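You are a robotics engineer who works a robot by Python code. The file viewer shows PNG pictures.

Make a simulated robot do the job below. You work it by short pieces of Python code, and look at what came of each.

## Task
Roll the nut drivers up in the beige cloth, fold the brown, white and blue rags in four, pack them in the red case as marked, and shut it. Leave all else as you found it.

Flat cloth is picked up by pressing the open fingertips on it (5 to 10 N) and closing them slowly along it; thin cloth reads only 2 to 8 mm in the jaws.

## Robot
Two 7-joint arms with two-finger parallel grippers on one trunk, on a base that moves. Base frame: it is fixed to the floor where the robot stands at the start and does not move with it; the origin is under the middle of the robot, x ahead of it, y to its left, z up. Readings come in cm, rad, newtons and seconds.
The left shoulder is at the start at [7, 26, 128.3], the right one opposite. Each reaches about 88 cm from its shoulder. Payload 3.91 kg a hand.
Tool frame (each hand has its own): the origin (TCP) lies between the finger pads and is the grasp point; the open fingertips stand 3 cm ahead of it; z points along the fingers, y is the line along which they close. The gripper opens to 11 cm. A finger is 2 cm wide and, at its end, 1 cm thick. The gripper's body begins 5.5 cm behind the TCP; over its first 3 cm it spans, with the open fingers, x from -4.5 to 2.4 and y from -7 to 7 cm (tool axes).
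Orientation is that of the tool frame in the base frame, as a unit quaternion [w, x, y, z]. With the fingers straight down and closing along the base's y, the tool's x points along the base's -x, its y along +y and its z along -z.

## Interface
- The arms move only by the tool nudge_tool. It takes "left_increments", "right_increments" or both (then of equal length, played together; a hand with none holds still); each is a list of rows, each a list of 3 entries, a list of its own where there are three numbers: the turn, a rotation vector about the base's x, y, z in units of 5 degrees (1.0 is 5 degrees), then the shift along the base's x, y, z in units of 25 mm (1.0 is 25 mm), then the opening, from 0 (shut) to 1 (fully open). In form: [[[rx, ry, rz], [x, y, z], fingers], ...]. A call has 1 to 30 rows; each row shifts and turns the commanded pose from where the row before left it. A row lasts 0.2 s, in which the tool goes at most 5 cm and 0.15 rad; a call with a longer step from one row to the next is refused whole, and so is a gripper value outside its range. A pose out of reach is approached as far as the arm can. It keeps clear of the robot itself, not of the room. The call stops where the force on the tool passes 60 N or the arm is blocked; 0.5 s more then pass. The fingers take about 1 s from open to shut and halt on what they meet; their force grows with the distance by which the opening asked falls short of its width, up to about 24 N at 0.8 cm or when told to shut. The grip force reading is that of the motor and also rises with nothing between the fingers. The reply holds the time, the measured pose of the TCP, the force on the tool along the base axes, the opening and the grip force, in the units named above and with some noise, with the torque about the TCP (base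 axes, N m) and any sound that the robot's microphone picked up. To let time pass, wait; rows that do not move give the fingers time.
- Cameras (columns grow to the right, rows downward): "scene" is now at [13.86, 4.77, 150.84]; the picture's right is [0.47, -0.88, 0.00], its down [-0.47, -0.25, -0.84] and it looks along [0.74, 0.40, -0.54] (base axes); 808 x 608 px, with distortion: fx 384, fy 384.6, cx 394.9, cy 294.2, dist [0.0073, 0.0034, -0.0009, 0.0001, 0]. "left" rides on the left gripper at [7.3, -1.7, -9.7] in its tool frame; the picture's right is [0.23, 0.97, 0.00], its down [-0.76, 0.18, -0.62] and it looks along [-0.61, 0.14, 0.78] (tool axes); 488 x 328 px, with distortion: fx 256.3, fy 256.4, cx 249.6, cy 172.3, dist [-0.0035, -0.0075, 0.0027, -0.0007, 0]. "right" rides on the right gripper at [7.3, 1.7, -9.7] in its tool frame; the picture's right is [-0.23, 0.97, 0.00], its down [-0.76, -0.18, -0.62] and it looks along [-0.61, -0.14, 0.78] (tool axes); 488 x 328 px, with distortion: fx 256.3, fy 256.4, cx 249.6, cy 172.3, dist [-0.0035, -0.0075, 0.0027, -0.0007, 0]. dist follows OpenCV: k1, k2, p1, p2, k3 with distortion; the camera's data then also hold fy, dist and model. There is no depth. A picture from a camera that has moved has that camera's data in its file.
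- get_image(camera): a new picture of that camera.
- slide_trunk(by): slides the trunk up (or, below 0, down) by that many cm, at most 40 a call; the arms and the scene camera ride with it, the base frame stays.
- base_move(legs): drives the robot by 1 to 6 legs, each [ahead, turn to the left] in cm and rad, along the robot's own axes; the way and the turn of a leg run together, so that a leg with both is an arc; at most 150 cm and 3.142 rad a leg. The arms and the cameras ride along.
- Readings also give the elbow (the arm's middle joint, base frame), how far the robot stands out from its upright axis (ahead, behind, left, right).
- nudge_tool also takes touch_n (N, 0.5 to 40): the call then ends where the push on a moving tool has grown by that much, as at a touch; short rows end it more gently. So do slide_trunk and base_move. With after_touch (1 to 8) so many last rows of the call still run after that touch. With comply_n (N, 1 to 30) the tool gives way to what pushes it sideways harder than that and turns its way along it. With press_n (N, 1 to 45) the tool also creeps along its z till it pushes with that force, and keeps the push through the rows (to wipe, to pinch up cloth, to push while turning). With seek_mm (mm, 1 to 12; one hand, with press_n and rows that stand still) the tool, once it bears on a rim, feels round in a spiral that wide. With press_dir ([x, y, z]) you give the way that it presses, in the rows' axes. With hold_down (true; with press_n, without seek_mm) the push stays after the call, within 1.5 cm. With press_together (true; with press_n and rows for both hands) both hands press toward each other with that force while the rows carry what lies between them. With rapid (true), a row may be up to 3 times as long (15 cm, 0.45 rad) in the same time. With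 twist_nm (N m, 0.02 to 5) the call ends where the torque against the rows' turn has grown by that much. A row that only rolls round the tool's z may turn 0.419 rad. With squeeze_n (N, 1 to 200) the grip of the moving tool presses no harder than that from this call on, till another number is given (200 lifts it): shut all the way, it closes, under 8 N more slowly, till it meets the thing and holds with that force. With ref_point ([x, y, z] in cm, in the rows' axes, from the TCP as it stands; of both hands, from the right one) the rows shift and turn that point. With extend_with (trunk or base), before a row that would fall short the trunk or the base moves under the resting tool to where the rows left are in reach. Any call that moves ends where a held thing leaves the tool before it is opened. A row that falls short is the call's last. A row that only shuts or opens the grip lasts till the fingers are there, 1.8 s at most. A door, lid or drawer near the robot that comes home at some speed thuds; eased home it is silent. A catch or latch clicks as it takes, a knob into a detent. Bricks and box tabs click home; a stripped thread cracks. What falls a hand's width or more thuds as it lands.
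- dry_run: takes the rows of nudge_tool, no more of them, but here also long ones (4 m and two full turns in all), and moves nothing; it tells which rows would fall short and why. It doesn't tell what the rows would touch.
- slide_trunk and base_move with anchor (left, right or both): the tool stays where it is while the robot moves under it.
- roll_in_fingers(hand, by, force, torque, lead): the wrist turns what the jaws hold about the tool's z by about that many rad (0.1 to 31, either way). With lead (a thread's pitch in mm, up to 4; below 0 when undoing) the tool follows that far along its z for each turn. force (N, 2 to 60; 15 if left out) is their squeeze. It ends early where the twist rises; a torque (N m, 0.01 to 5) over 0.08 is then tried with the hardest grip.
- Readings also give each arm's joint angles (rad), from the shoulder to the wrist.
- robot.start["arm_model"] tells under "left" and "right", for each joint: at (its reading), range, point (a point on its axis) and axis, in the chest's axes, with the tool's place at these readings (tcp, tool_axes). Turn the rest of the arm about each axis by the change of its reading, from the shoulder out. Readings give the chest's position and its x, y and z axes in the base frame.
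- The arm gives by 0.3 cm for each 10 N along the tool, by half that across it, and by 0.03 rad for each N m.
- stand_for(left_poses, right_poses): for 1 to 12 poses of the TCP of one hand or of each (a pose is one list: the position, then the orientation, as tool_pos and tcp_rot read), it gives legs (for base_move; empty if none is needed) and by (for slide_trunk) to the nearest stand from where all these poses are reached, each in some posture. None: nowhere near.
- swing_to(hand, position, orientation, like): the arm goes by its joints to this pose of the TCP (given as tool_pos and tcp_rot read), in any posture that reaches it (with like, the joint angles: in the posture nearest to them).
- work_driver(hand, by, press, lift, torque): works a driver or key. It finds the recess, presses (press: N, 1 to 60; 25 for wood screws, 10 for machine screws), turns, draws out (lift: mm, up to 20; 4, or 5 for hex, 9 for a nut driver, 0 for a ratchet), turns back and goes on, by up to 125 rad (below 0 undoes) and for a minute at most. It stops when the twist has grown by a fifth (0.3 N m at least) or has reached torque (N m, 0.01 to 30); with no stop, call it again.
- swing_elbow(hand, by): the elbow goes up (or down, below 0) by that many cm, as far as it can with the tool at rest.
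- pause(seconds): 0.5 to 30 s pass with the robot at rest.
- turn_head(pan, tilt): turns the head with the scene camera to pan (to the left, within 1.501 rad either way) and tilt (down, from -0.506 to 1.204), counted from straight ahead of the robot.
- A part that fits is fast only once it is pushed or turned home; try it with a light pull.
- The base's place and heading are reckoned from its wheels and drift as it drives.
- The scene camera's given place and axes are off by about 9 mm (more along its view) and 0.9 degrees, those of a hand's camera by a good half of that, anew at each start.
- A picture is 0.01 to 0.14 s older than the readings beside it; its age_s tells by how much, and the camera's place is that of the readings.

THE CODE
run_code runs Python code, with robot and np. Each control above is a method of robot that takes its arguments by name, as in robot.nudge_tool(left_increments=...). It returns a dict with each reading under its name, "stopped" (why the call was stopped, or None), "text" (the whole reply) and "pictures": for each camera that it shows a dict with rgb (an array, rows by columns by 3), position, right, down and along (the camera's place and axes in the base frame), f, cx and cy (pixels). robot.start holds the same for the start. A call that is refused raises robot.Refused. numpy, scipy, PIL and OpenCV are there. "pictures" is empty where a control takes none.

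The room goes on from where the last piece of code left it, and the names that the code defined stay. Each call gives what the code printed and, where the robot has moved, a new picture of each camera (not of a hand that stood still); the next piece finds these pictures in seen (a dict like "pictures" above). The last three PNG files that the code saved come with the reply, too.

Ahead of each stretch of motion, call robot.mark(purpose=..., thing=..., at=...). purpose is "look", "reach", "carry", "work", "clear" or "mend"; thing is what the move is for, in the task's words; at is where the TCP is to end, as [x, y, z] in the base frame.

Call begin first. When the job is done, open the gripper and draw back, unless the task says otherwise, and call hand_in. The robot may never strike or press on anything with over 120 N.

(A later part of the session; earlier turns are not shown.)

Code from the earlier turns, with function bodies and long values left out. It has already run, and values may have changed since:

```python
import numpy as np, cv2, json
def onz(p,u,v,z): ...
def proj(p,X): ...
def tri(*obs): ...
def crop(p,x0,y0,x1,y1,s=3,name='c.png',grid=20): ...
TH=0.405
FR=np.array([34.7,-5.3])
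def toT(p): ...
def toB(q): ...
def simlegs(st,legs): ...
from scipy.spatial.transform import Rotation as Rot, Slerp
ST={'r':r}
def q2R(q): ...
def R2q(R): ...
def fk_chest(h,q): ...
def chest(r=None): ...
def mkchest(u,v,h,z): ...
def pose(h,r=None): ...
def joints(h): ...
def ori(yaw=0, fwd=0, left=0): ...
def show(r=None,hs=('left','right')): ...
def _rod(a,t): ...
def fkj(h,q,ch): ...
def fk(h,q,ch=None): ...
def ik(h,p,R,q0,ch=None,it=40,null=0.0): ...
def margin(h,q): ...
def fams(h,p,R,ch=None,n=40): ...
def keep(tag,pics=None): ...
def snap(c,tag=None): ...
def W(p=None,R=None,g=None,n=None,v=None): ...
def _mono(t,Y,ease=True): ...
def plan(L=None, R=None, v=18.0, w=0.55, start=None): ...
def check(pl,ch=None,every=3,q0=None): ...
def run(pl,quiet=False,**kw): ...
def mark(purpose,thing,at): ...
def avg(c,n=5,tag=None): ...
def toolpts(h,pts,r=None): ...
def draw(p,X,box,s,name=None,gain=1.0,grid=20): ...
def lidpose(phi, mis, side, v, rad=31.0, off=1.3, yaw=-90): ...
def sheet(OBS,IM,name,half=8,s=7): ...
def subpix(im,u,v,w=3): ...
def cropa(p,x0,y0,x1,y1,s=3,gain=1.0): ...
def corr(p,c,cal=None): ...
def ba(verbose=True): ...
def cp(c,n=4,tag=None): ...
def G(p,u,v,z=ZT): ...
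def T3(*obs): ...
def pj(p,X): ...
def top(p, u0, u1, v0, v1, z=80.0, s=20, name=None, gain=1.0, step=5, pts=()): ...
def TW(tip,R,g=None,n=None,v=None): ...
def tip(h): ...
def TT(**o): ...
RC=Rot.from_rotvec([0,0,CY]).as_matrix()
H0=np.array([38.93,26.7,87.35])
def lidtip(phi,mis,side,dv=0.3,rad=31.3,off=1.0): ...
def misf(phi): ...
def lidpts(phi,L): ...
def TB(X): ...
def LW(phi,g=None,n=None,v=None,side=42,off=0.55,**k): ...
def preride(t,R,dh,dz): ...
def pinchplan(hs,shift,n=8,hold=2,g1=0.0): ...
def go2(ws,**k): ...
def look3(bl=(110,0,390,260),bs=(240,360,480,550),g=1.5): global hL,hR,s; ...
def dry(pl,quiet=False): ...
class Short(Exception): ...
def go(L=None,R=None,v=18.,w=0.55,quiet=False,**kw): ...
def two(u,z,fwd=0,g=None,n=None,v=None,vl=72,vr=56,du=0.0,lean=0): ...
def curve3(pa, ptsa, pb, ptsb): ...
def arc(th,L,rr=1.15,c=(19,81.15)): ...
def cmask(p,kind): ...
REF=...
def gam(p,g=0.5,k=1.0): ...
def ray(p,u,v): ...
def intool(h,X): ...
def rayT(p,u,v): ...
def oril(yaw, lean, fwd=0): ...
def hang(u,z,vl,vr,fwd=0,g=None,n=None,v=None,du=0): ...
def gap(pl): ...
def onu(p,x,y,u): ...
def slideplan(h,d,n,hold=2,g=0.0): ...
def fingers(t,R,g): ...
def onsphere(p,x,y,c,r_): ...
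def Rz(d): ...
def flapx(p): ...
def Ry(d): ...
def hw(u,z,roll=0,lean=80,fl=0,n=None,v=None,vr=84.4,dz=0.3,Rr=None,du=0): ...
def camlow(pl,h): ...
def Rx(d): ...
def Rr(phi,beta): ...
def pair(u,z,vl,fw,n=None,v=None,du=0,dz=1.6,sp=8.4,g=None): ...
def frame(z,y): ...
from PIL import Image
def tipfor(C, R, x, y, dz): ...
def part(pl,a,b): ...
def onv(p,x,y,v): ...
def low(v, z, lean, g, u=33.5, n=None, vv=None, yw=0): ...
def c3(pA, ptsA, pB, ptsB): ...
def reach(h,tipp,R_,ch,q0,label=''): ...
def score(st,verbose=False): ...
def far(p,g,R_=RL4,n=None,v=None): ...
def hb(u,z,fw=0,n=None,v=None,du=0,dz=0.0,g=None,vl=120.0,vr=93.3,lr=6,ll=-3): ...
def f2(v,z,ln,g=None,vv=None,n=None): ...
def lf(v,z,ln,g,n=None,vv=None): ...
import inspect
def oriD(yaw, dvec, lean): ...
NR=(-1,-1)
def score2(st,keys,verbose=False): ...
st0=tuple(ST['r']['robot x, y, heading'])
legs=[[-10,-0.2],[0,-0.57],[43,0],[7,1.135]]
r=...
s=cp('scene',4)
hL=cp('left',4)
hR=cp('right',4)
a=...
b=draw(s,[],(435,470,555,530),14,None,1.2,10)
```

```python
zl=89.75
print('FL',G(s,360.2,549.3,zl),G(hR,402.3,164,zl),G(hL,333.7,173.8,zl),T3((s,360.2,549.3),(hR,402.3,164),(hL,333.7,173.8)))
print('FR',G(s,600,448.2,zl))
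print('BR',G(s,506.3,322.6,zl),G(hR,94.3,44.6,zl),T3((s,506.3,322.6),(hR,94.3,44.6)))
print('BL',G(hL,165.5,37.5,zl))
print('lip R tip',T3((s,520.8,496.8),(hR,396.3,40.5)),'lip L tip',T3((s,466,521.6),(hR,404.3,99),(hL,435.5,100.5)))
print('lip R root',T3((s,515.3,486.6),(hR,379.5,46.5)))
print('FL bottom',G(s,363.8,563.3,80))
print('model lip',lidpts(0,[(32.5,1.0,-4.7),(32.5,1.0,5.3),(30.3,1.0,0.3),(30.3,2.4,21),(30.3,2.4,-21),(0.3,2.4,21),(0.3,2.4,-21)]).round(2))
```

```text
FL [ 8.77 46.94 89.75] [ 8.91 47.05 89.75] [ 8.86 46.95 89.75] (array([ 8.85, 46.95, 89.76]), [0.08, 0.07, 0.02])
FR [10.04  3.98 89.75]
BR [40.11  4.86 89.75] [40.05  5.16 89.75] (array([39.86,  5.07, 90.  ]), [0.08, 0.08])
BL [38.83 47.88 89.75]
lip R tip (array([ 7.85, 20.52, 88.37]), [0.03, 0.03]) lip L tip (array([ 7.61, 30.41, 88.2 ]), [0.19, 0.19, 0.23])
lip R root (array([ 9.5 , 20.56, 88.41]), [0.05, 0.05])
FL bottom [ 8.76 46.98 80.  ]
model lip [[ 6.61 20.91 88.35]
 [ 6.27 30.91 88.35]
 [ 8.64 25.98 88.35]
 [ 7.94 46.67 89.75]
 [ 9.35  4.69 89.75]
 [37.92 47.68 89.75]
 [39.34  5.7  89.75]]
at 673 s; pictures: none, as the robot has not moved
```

```python
FR_old=FR.copy();FR=FR+np.array([[np.cos(TH),-np.sin(TH)],[np.sin(TH),np.cos(TH)]])@np.array([0.78,-0.3])
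RC=Rot.from_rotvec([0,0,0.030]).as_matrix()
print(G(s,360.2,549.3,zl),G(s,600,448.2,zl),T3((s,520.8,496.8),(hR,396.3,40.5)),lidtip(0,-4,42,off=0.9)[0])
show()
t_,R_=lidtip(0,misf(0),42,off=0.9)
wsR=[TW([6.0,16,98],lidtip(20,-12,38)[1],1.8),TW(t_-3.8*R_[:,2]+[0,0,0.0],R_,1.8)]
wsL=[TW([30.5,56,108.5],ori(175,0,0)),TW([31,63,108.5],ori(215,0,0))]
pl=plan(wsL,wsR,v=14,w=0.6);check(pl);print(dry(pl))
arc=[LW(p_,1.4,off=0.8) for p_ in (0,10,20,30,40,50,60,70,80,90,98)]
pl2=plan(None,arc,start={'right':(pl['right']['P'][-1],pl['right']['R'][-1].as_matrix())})
qq=joints('right')
for i in range(len(pl['right']['P'])): qq=ik('right',pl['right']['P'][i],pl['right']['R'][i].as_matrix(),qq,None,25,0.05)[0]
check(pl2,q0={'right':qq})
```

```text
[ 7.99 47.24 89.75] [ 9.26  4.28 89.75] (array([ 7.07, 20.82, 88.37]), [0.03, 0.03]) [ 7.63508529 26.06100585 88.25      ]
t 670.5 stopped None base [-19.   50.8] -0.326 chest z 135.91
left [ 29.94  43.72 111.46] z [-0. -0. -1.] y [-0.87 -0.49  0.  ] F [ 0.5  0.2 -0.2] open 0.4 gf 24.3 q [ 1.88  0.2  -1.96  1.83 -1.18  0.21 -0.68] elb [ 32.  66. 146.]
right [ 14.17   6.7  110.5 ] z [ 0.34  0.32 -0.89] y [-0.92  0.31 -0.24] F [1.9 0.9 1. ] open 1.89 gf 0.0 q [ 1.94  1.13 -2.16  2.17 -0.79  0.03  0.95] elb [-14. -13. 141.]
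['stops so far: 1']
left rows 15 worst (np.float64(0.0), 15) min margin 0.24 q end [ 1.94  0.71 -2.05  2.19 -1.23  0.1   0.8 ] elbow [ 31.  66. 146.] [ 32.  85. 147.]
right rows 15 worst (np.float64(0.0), 15) min margin 0.21 q end [ 0.23  0.97 -1.6   1.7   0.58  0.59 -0.91] elbow [-27. -14. 112.] [-15.  -6. 140.]
DRY(x1): ['every row is in reach']
True
right rows 22 worst (np.float64(0.0), 22) min margin 0.14 q end [ 1.75  0.03 -2.04  0.6  -0.95  1.15  0.56] elbow [-25. -12. 111.] [ 15.  13. 142.]
at 673 s; pictures: scene
```

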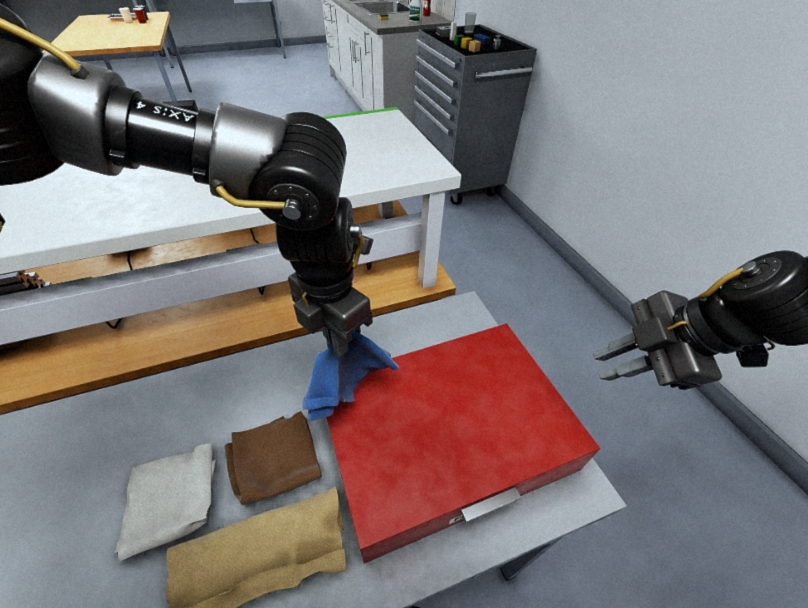

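```python
mark('reach','lid of the red case',(t_-6.8*R_[:,2]).tolist())
r=run(pl)
hR=cp('right',4);s=cp('scene',4)
lipm=np.array([[7.07,20.82,88.37],[6.83,30.71,88.3],[8.72,20.86,88.4]])
draw(hR,[toB(x) for x in lipm],(80,0,440,260),4,'a.png',1.3)
draw(s,[],(400,440,620,600),6,'b.png',1.2);
```

```text
t 676.9 stopped None base [-19.   50.8] -0.326 chest z 135.85
left [ 31.02  63.06 111.57] z [-0. -0. -1.] y [ 0.58 -0.82 -0.  ] F [ 0.5  0.3 -0.2] open 0.4 gf 23.8 q [ 1.94  0.71 -2.03  2.19 -1.24  0.1   0.8 ] elb [ 31.  85. 146.]
right [ 2.7  21.36 88.58] z [ 0.72  0.69 -0.05] y [-0.07 -0.   -1.  ] F [3.3 0.1 3. ] open 1.89 gf 0.3 q [ 0.48  0.92 -2.05  1.66  0.91  0.52 -0.78] elb [-20.  -6. 113.]
["left joints allow a turn about the tool's z of: [3.84, -2.094]", "right joints allow a turn about the tool's z of: [4.014, -2.269]", 'stops so far: 1']
at 677 s; pictures: scene, right, left, a.png, b.png
```

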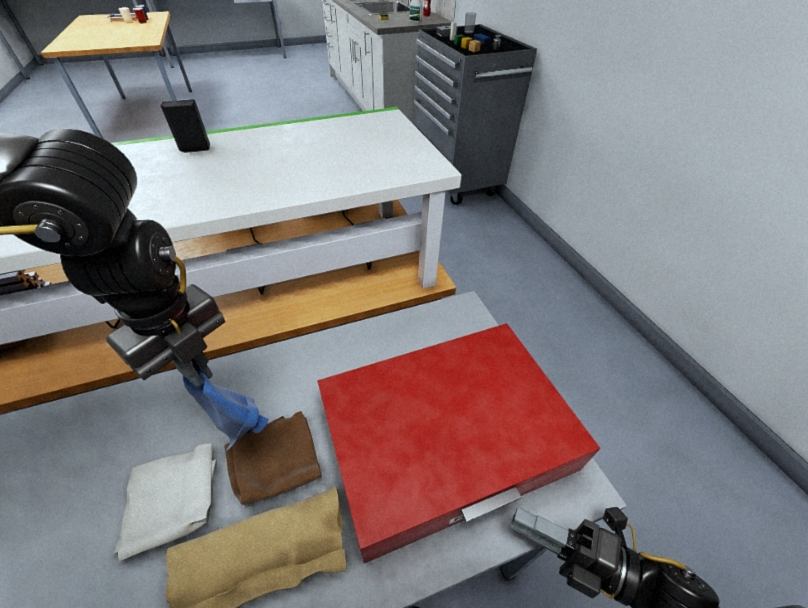

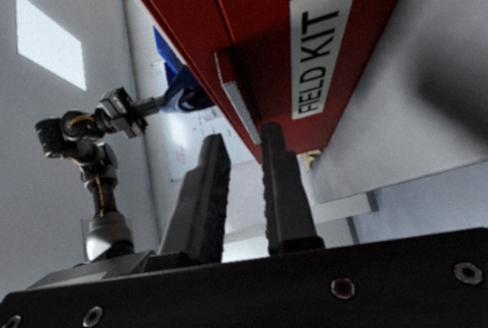

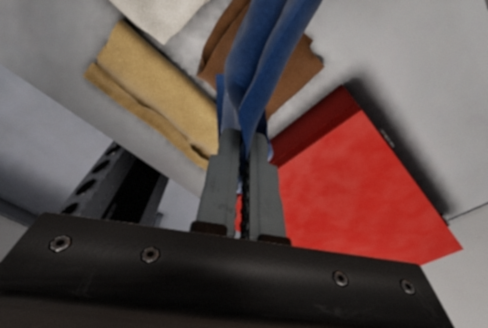

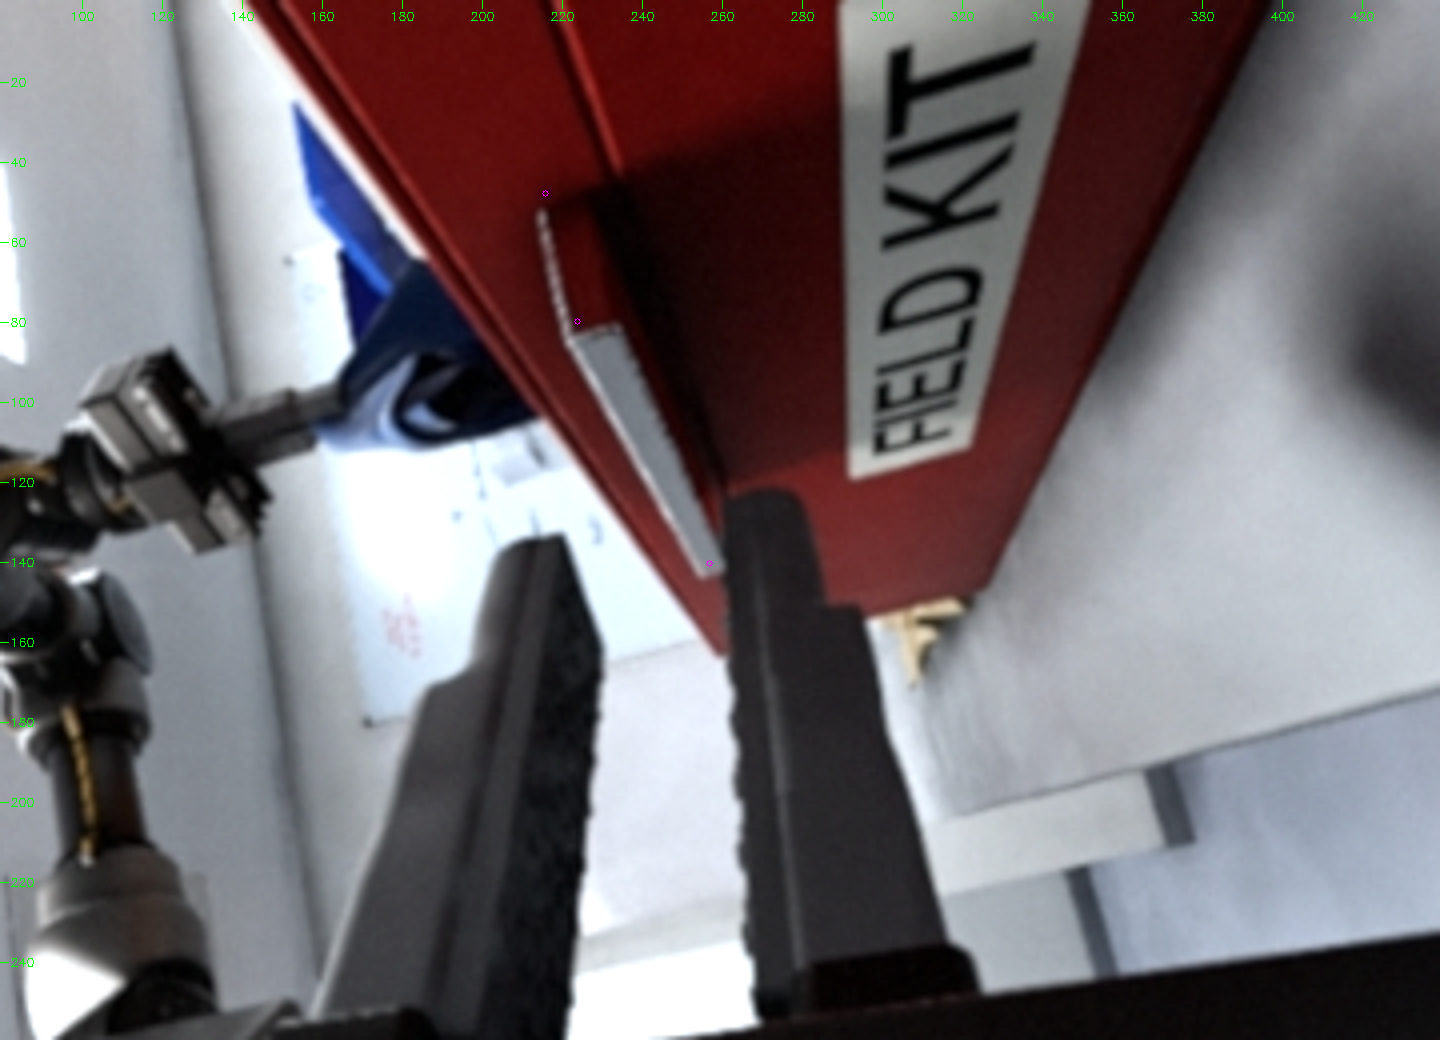

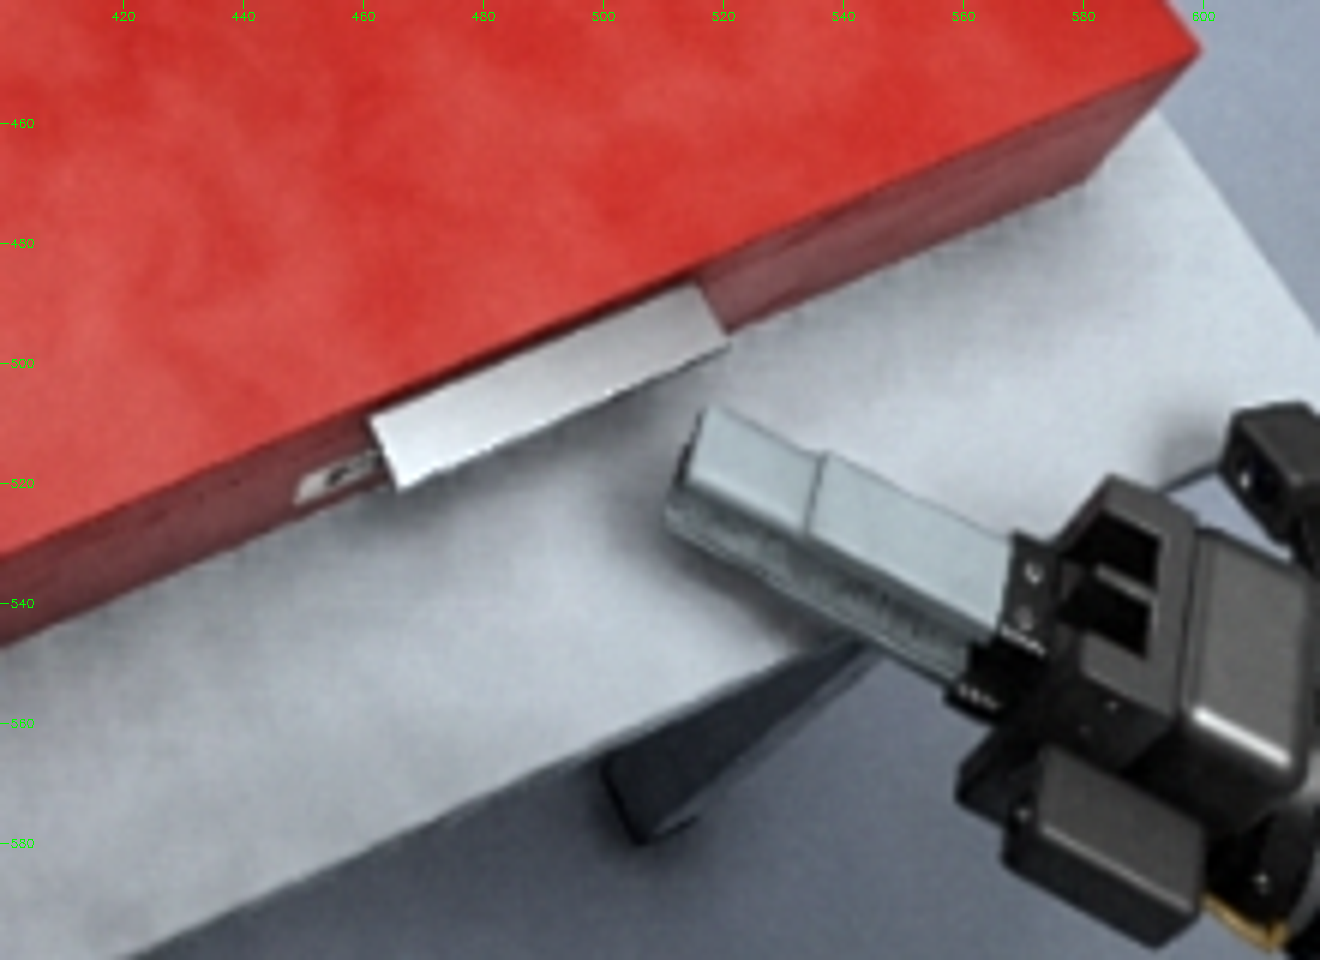

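```python
print(T3((s,520.8,496.8),(hR,221.6,85.5)),T3((s,515.3,486.6),(hR,214.5,51.5)),T3((s,466,521.6),(hR,254.5,143.7)),onu(hR,233.5,80.5,7.0))
t_,R_=lidtip(0,misf(0),42,off=0.85,rad=31.4)
mark('reach','lid of the red case',(t_-3*R_[:,2]).tolist())
r=run(plan(None,[TW(t_,R_,1.7)],v=5),touch_n=6);print(tip('right').round(2))
```

```text
(array([ 6.98, 20.95, 88.57]), [0.05, 0.05]) (array([ 8.65, 20.95, 88.52]), [0.02, 0.02]) (array([ 6.63, 30.83, 88.55]), [0.03, 0.03]) [ 7.   20.99 87.98]
t 679.1 stopped None base [-19.   50.8] -0.326 chest z 135.88
right [ 5.46 23.99 88.41] z [ 0.72  0.7  -0.05] y [-0.07 -0.   -1.  ] F [3.1 0.1 3. ] open 1.89 gf 0.1 q [ 0.53  0.84 -2.06  1.66  0.89  0.45 -0.78] elb [-17.  -5. 112.]
["right joints allow a turn about the tool's z of: [4.014, -2.269]", 'stops so far: 1']
[ 7.6  26.08 88.26]
at 679 s; pictures: scene, right
```

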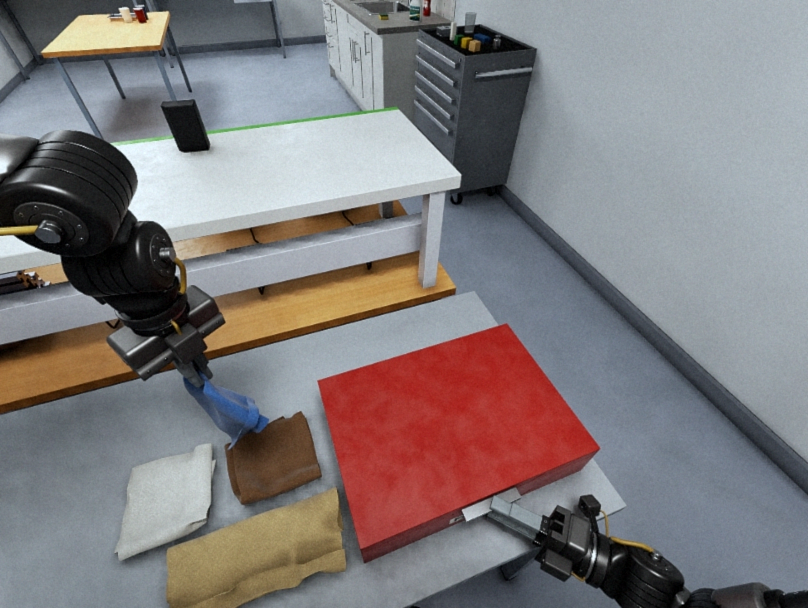

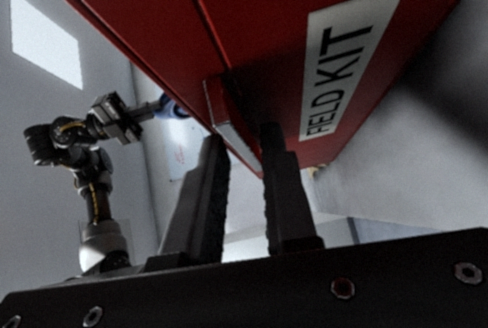

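```python
def arcw(phis,g=1.4): return [LW(p_,g,off=np.interp(p_,[0,100],[0.9,0.65]),rad=31.4,n=1) for p_ in phis]
mark('work','open the lid of the red case',LW(48)['p'].tolist())
pl=plan(None,arcw([0.5,1.5,3.5,6.5,10,14,18,22,26,30,34,38,42,45.5,48]),v=25,w=0.7);print(dry(pl,True))
r=run(pl);print(tip('right').round(2))
hR=cp('right',2);draw(hR,[],(80,0,440,260),3,'a.png',1.2);
```

```text
True
t 682.7 stopped None base [-19.   50.8] -0.326 chest z 135.87
right [ 17.    24.32 112.87] z [ 0.46  0.68 -0.57] y [-0.76 -0.02 -0.65] F [1.9 1.3 1.3] open 1.43 gf 1.5 q [ 1.62  0.98 -2.01  2.32 -0.27 -0.13  0.45] elb [ -8. -12. 136.]
["right joints allow a turn about the tool's z of: [2.443, -3.316]", 'stops so far: 1']
[ 18.4   26.36 111.17]
at 683 s; pictures: scene, right, a.png
```

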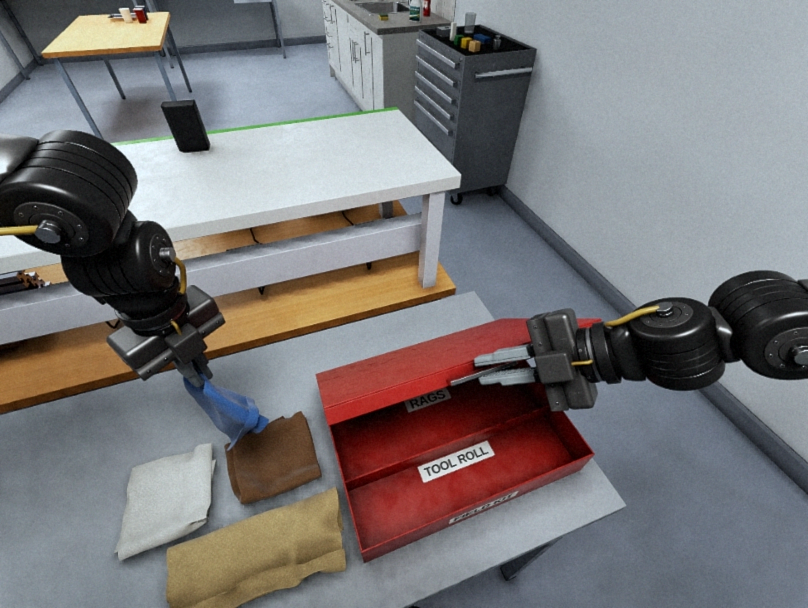

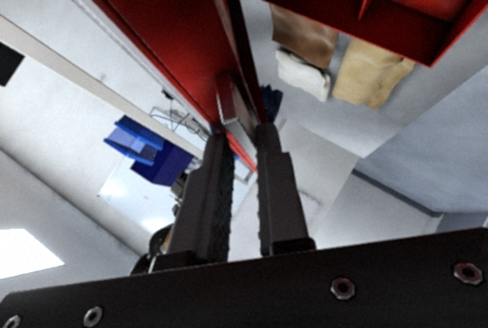

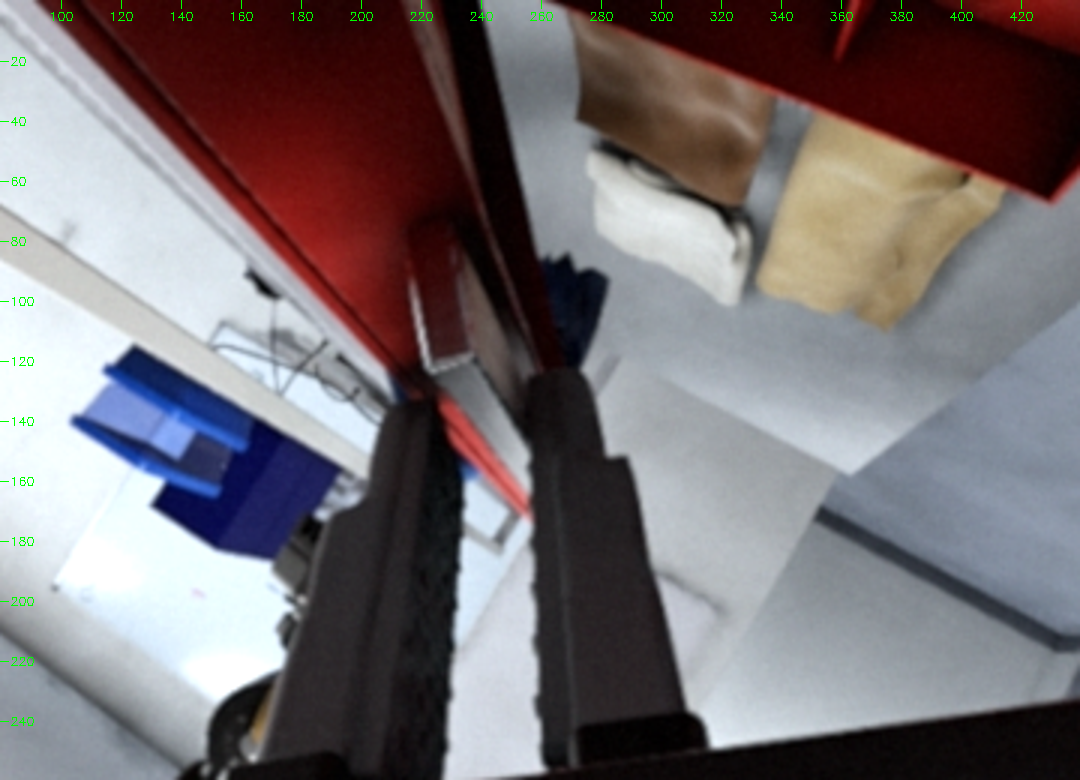

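```python
mark('work','open the lid of the red case',LW(99.5)['p'].tolist())
pl=plan(None,arcw([50,53.5,57.5,61.5,65.5,69.5,73.5,77.5,81.5,85.5,89,92,94.5,96.5,98,99,99.5]),v=25,w=0.7);check(pl);print(dry(pl,True))
r=run(pl);print(tip('right').round(2))
hR=cp('right',2);s=cp('scene',3);draw(hR,[],(80,0,440,260),3,'a.png',1.2)
draw(s,[toB(x) for x in lidpts(99.8,[(30.3,0,21.5),(30.3,0,-21.5),(0.3,0,21.5),(0.3,0,-21.5)])],(260,150,700,600),3,'b.png',1.3);
```

```text
right rows 17 worst (np.float64(0.0), 17) min margin 0.2 q end [ 1.76  0.02 -2.15  0.59 -0.77  1.23  0.71] elbow [ -9. -12. 135.] [ 15.  14. 142.]
True
t 686.7 stopped None base [-19.   50.8] -0.326 chest z 135.82
right [ 44.7   25.12 120.43] z [ 0.04  0.67 -0.74] y [-1.   -0.03 -0.08] F [2.7 1.5 1. ] open 1.39 gf 0.1 q [ 1.78  0.06 -2.19  0.7  -0.59  1.2   0.87] elb [ 15.  12. 142.]
["right joints allow a turn about the tool's z of: [2.443, -4.712]", 'stops so far: 1']
[ 44.81  27.12 118.2 ]
at 687 s; pictures: scene, right, a.png, b.png
```

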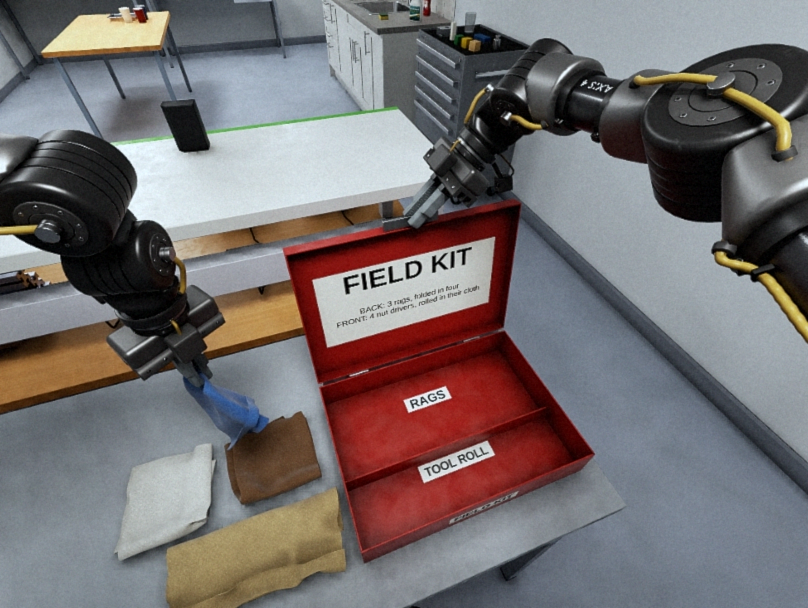

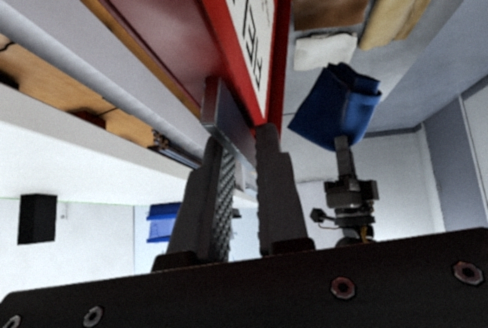

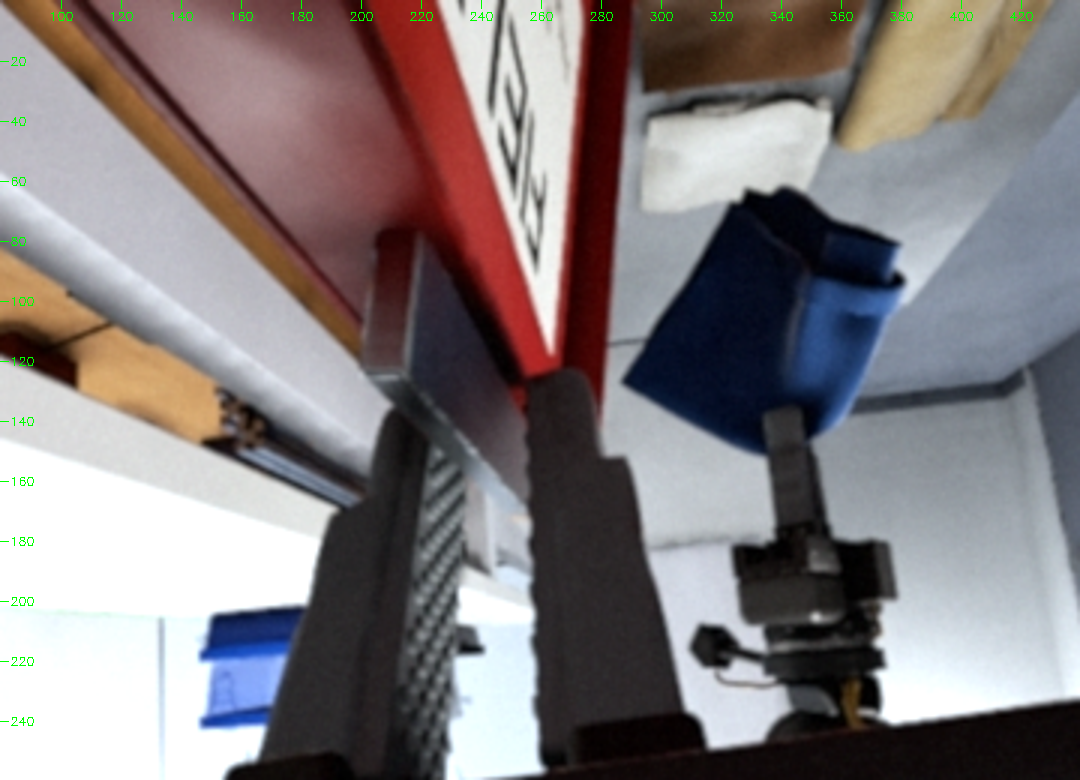

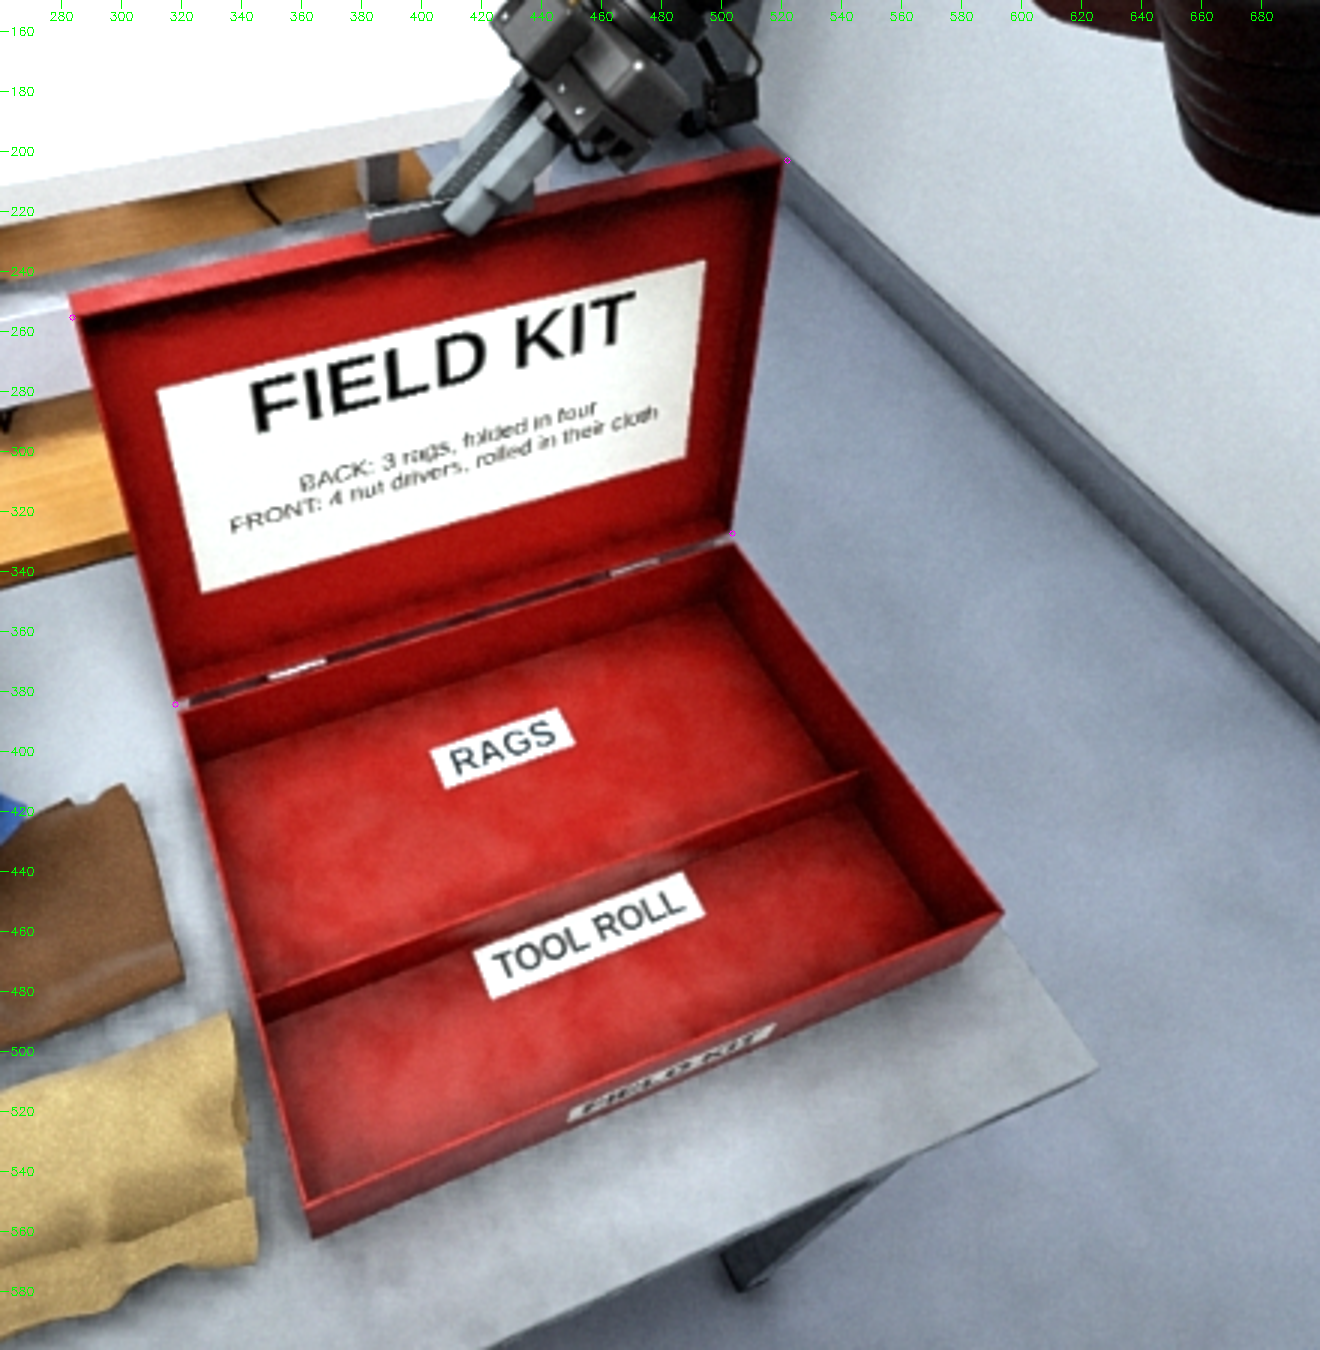

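```python
hR=cp('right',5);s=cp('scene',5)
a=draw(hR,[],(275,50,395,170),8,None,2.0,10);b=draw(s,[],(170,350,290,470),8,None,1.3,10)
Image.fromarray(np.hstack([a,b])).save('a.png')
print(tip('left'))
for nm,(x,y) in dict(free=(328,62),cw=(288,127),sw=(381,92),sw2=(378,81)).items():
    print(nm,[onv(hR,x,y,v_) for v_ in (56,59,62,65)])
print('div',G(s,345.7,481.7,84.8),G(s,545.5,406.8,84.8),'rim',G(s,361.5,551.3,87.3),G(s,593.7,453.7,87.3),G(s,320,386.5,87.3),G(s,503.5,330.5,87.3))
```

```text
[ 30.96940519  63.05385976 108.520006  ]
free [array([33.07, 56.  , 96.93]), array([32.36, 59.  , 95.12]), array([31.64, 62.  , 93.31]), array([30.93, 65.  , 91.51])]
cw [array([ 41.08,  56.  , 107.72]), array([ 40.94,  59.  , 106.69]), array([ 40.8 ,  62.  , 105.65]), array([ 40.66,  65.  , 104.62])]
sw [array([ 25.43,  56.  , 103.65]), array([ 24.17,  59.  , 102.32]), array([ 22.9 ,  62.  , 100.99]), array([21.64, 65.  , 99.66])]
sw2 [array([ 25.56,  56.  , 101.63]), array([ 24.31,  59.  , 100.16]), array([23.06, 62.  , 98.69]), array([21.8 , 65.  , 97.22])]
div [19.47 47.17 84.8 ] [20.72  5.91 84.8 ] rim [ 8.2  47.17 87.3 ] [ 9.37  4.5  87.3 ] [37.95 47.88 87.3 ] [39.09  5.5  87.3 ]
at 687 s; pictures: a.png
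```

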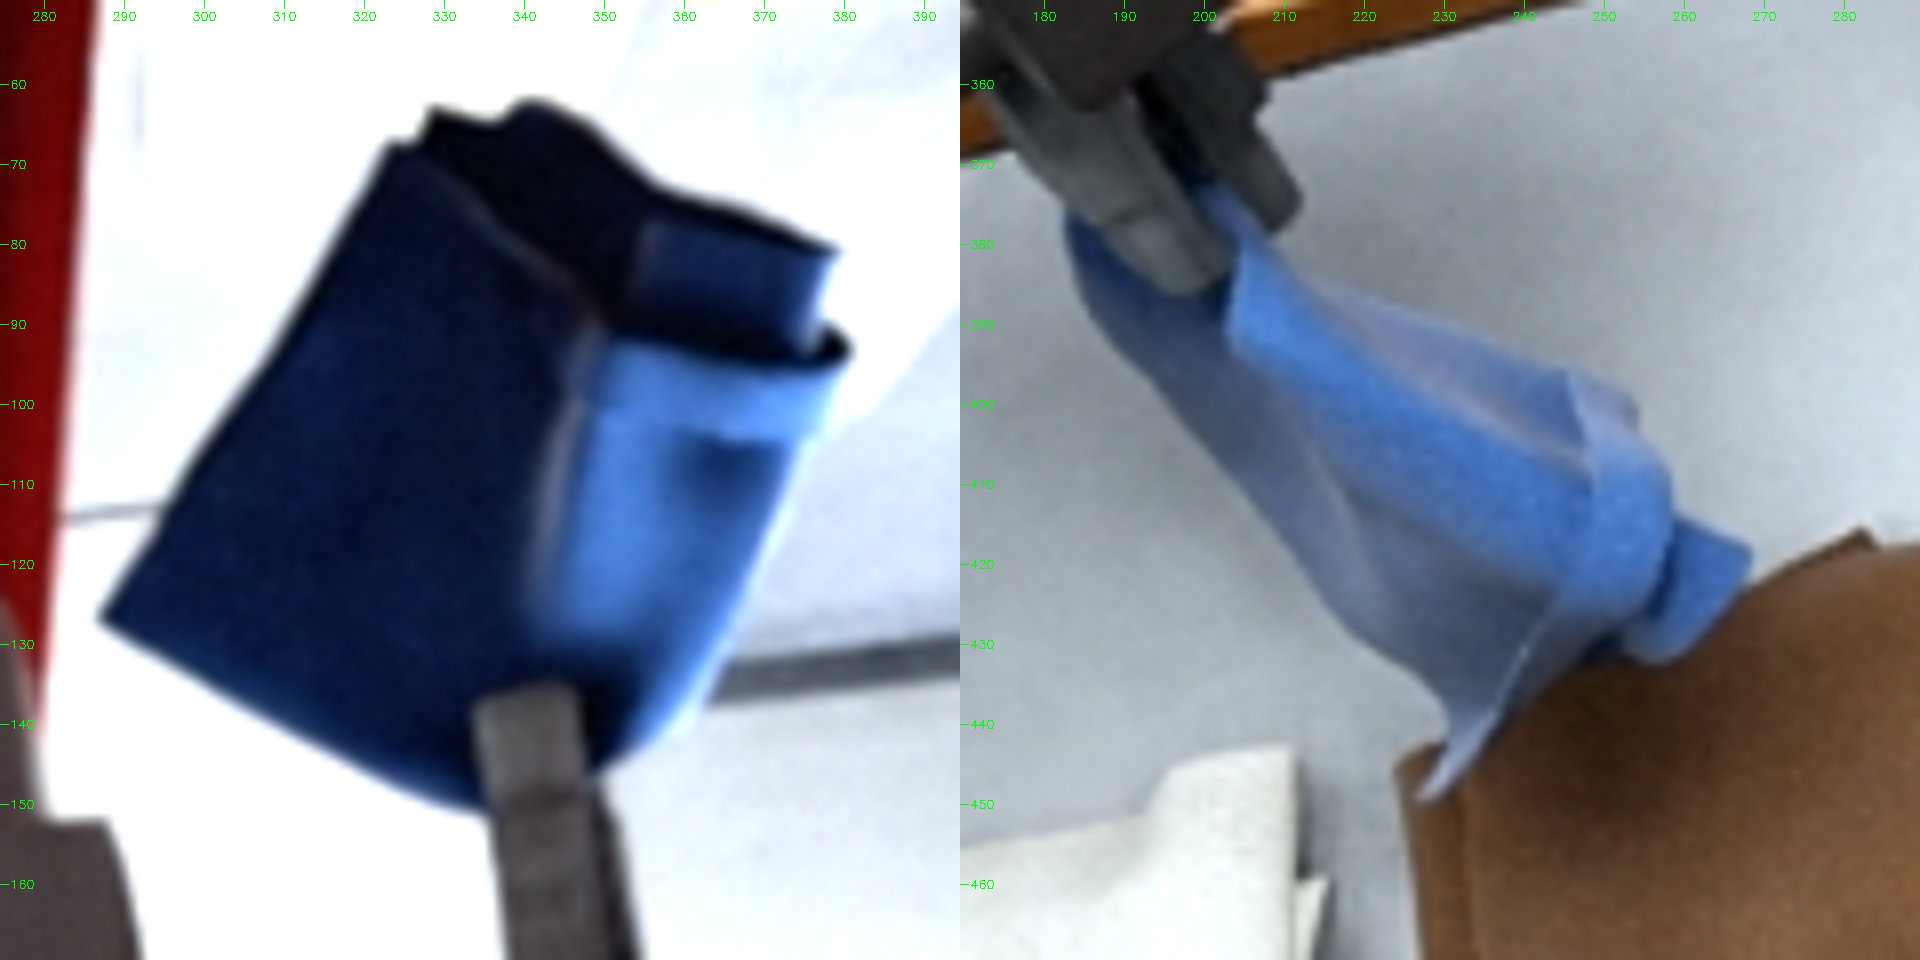

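```python
print(T3((s,227,450),(hR,323,67)),T3((s,227,450),(hR,328,62.5)),T3((s,268.5,419),(hR,378,81)),T3((s,183,378),(hR,288,127)))
mark('clear','lid of the red case',LW(99.5,rad=35.2)['p'].tolist())
go(None,[LW(99.6,2.0,off=0.7,rad=31.6,n=2),LW(99.6,2.0,off=0.7,rad=35.2,n=3)],quiet=True)
s2=cp('scene',2);draw(s2,[toB(x) for x in lidpts(99.8,[(30.3,0,21.5),(30.3,0,-21.5)])],(260,150,560,420),3,'a.png',1.3)
wsR=[TW([34,18,122],ori(-270,8,36),3),TW([23,10,114],ori(-270,14,30),4),TW([16,7,105],ori(-270,20,28),5)]
wsL=[TW([31,57,108.5],oriD(250,NR,7)),TW([33,46,107],oriD(298,NR,19)),TW([35.2,44.3,99],oriD(315,NR,28))]
pl=plan(wsL,wsR,v=13,w=0.6);check(pl);print(dry(pl))
```

```text
(array([30.46, 66.03, 90.56]), [1.69, 1.69]) (array([29.9 , 65.71, 90.35]), [1.05, 1.05]) (array([ 25.66,  55.87, 101.73]), [0.03, 0.03]) (array([ 39.23,  69.11, 101.91]), [1.73, 1.73])
left rows 19 worst (np.float64(0.0), 19) min margin 0.08 q end [ 1.69 -0.16 -2.2   1.5  -1.38 -0.02  2.75] elbow [ 28.  53. 139.] [ 32.  85. 148.]
right rows 19 worst (np.float64(0.0), 19) min margin 0.33 q end [ 1.48  1.2  -1.69  2.   -0.87  0.17  0.49] elbow [-16. -14. 134.] [ 15.  14. 147.]
DRY(x1): ['every row is in reach']
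True
at 688 s; pictures: scene, right, a.png
```

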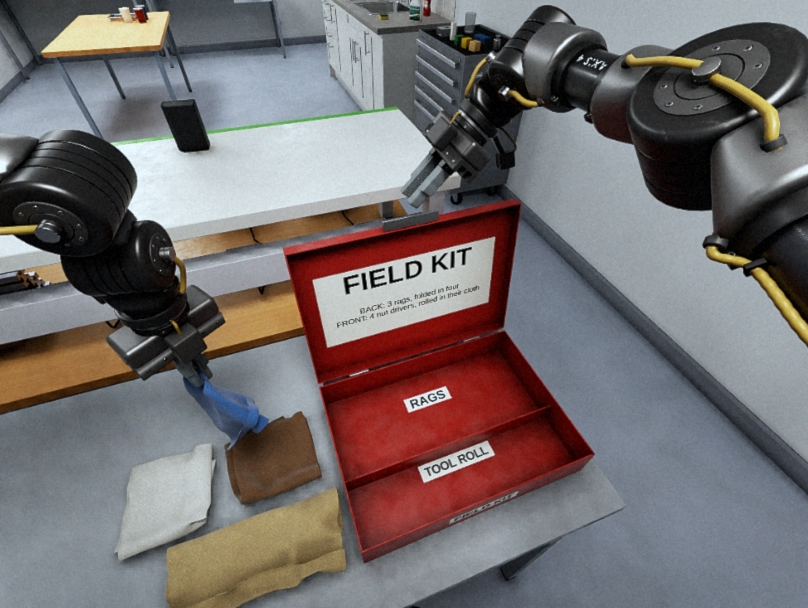

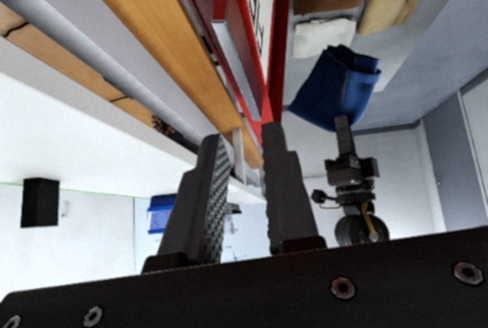

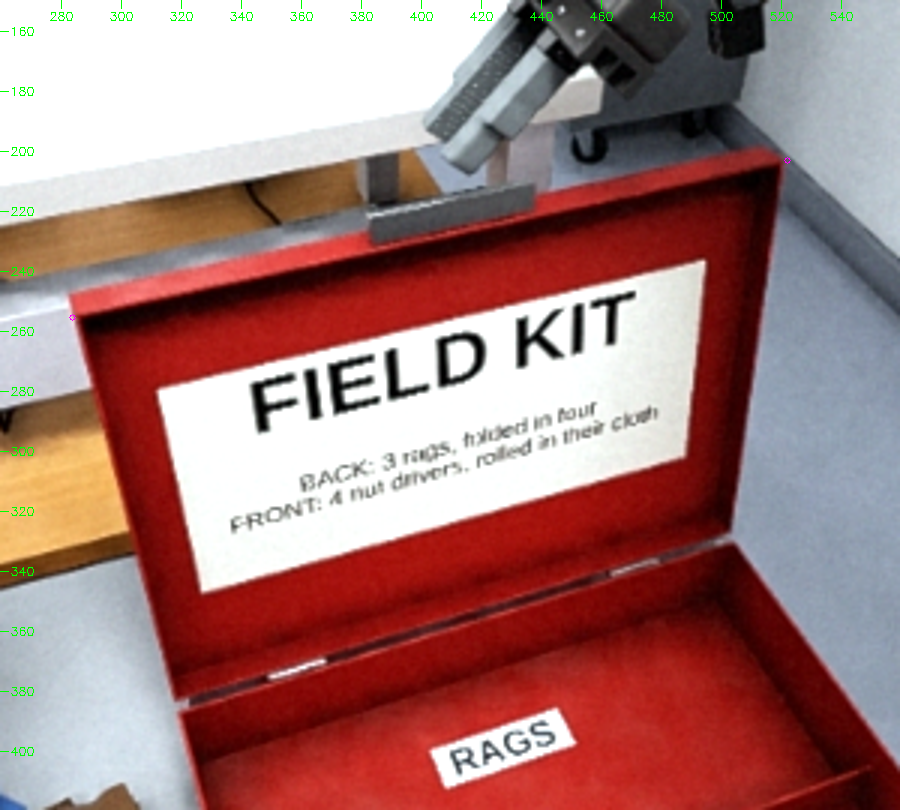

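```python
def layarc(F,dvec,yaw,L=14.3,z0=80.05,lean0=28,ang=(78,62,45,28,12),zend=0.55,hang=16.0):
    d=np.array([dvec[0],dvec[1],0.]);d/=np.linalg.norm(d);ws=[]
    for a in ang:
        rr=L*(np.interp(a,[0,45,90],[1.0,0.99,hang/L]));p=np.array([F[0],F[1],z0])+d*rr*np.cos(np.radians(a))+[0,0,zend+rr*np.sin(np.radians(a))]
        ws.append(TW(p,oriD(yaw,dvec,np.interp(a,[0,12,45,90],[3,8,lean0,lean0]))))
    ws.append(TW(np.array([F[0],F[1],z0+zend+0.3])+d*L,oriD(yaw,dvec,3)))
    return ws
wsL=[TW([31,57,108.5],oriD(250,NR,7)),TW([33,46,107.5],oriD(298,NR,19)),TW([35.2,44.3,100],oriD(315,NR,28))]
plx=plan(wsL+layarc((36.7,46.2),NR,315)+[TW([24.3,33.8,80.5],ori(315))],None,v=13,w=0.6);check(plx);print(dry(plx))
pl=plan(wsL,wsR,v=13,w=0.6)
mark('carry','blue rag',wsL[-1]['p'].tolist())
r=run(pl)
s=cp('scene',4);hR=cp('right',4);hL=cp('left',3)
draw(s,[],(250,280,470,520),5,'a.png',1.3);draw(hR,[],(100,0,488,260),4,'b.png',1.4);
```

```text
left rows 32 worst (np.float64(0.0), 32) min margin 0.04 q end [ 1.1  -0.12 -1.77  1.06 -1.22 -0.34  2.27] elbow [ 24.  48. 118.] [ 32.  85. 149.]
DRY(x2): ['every row is in reach']
True
t 692.7 stopped None base [-19.   50.8] -0.326 chest z 135.88
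left [ 34.17  43.28 102.66] z [ 0.33  0.33 -0.88] y [0.62 0.62 0.47] F [ 0.4  0.8 -0.5] open 0.4 gf 24.7 q [ 1.76 -0.19 -2.28  1.54 -1.29  0.05  2.79] elb [ 27.  53. 141.]
right [ 15.01   5.61 107.52] z [ 0.33  0.46 -0.82] y [-0.94  0.09 -0.32] F [2.4 1.4 1.3] open 4.99 gf 0.0 q [ 1.82  1.15 -2.17  2.01 -0.65  0.2   0.54] elb [-15. -13. 138.]
["left joints allow a turn about the tool's z of: [5.934, -0.175]", "right joints allow a turn about the tool's z of: [2.443, -3.491]", 'stops so far: 1']
at 693 s; pictures: scene, right, left, a.png, b.png
```

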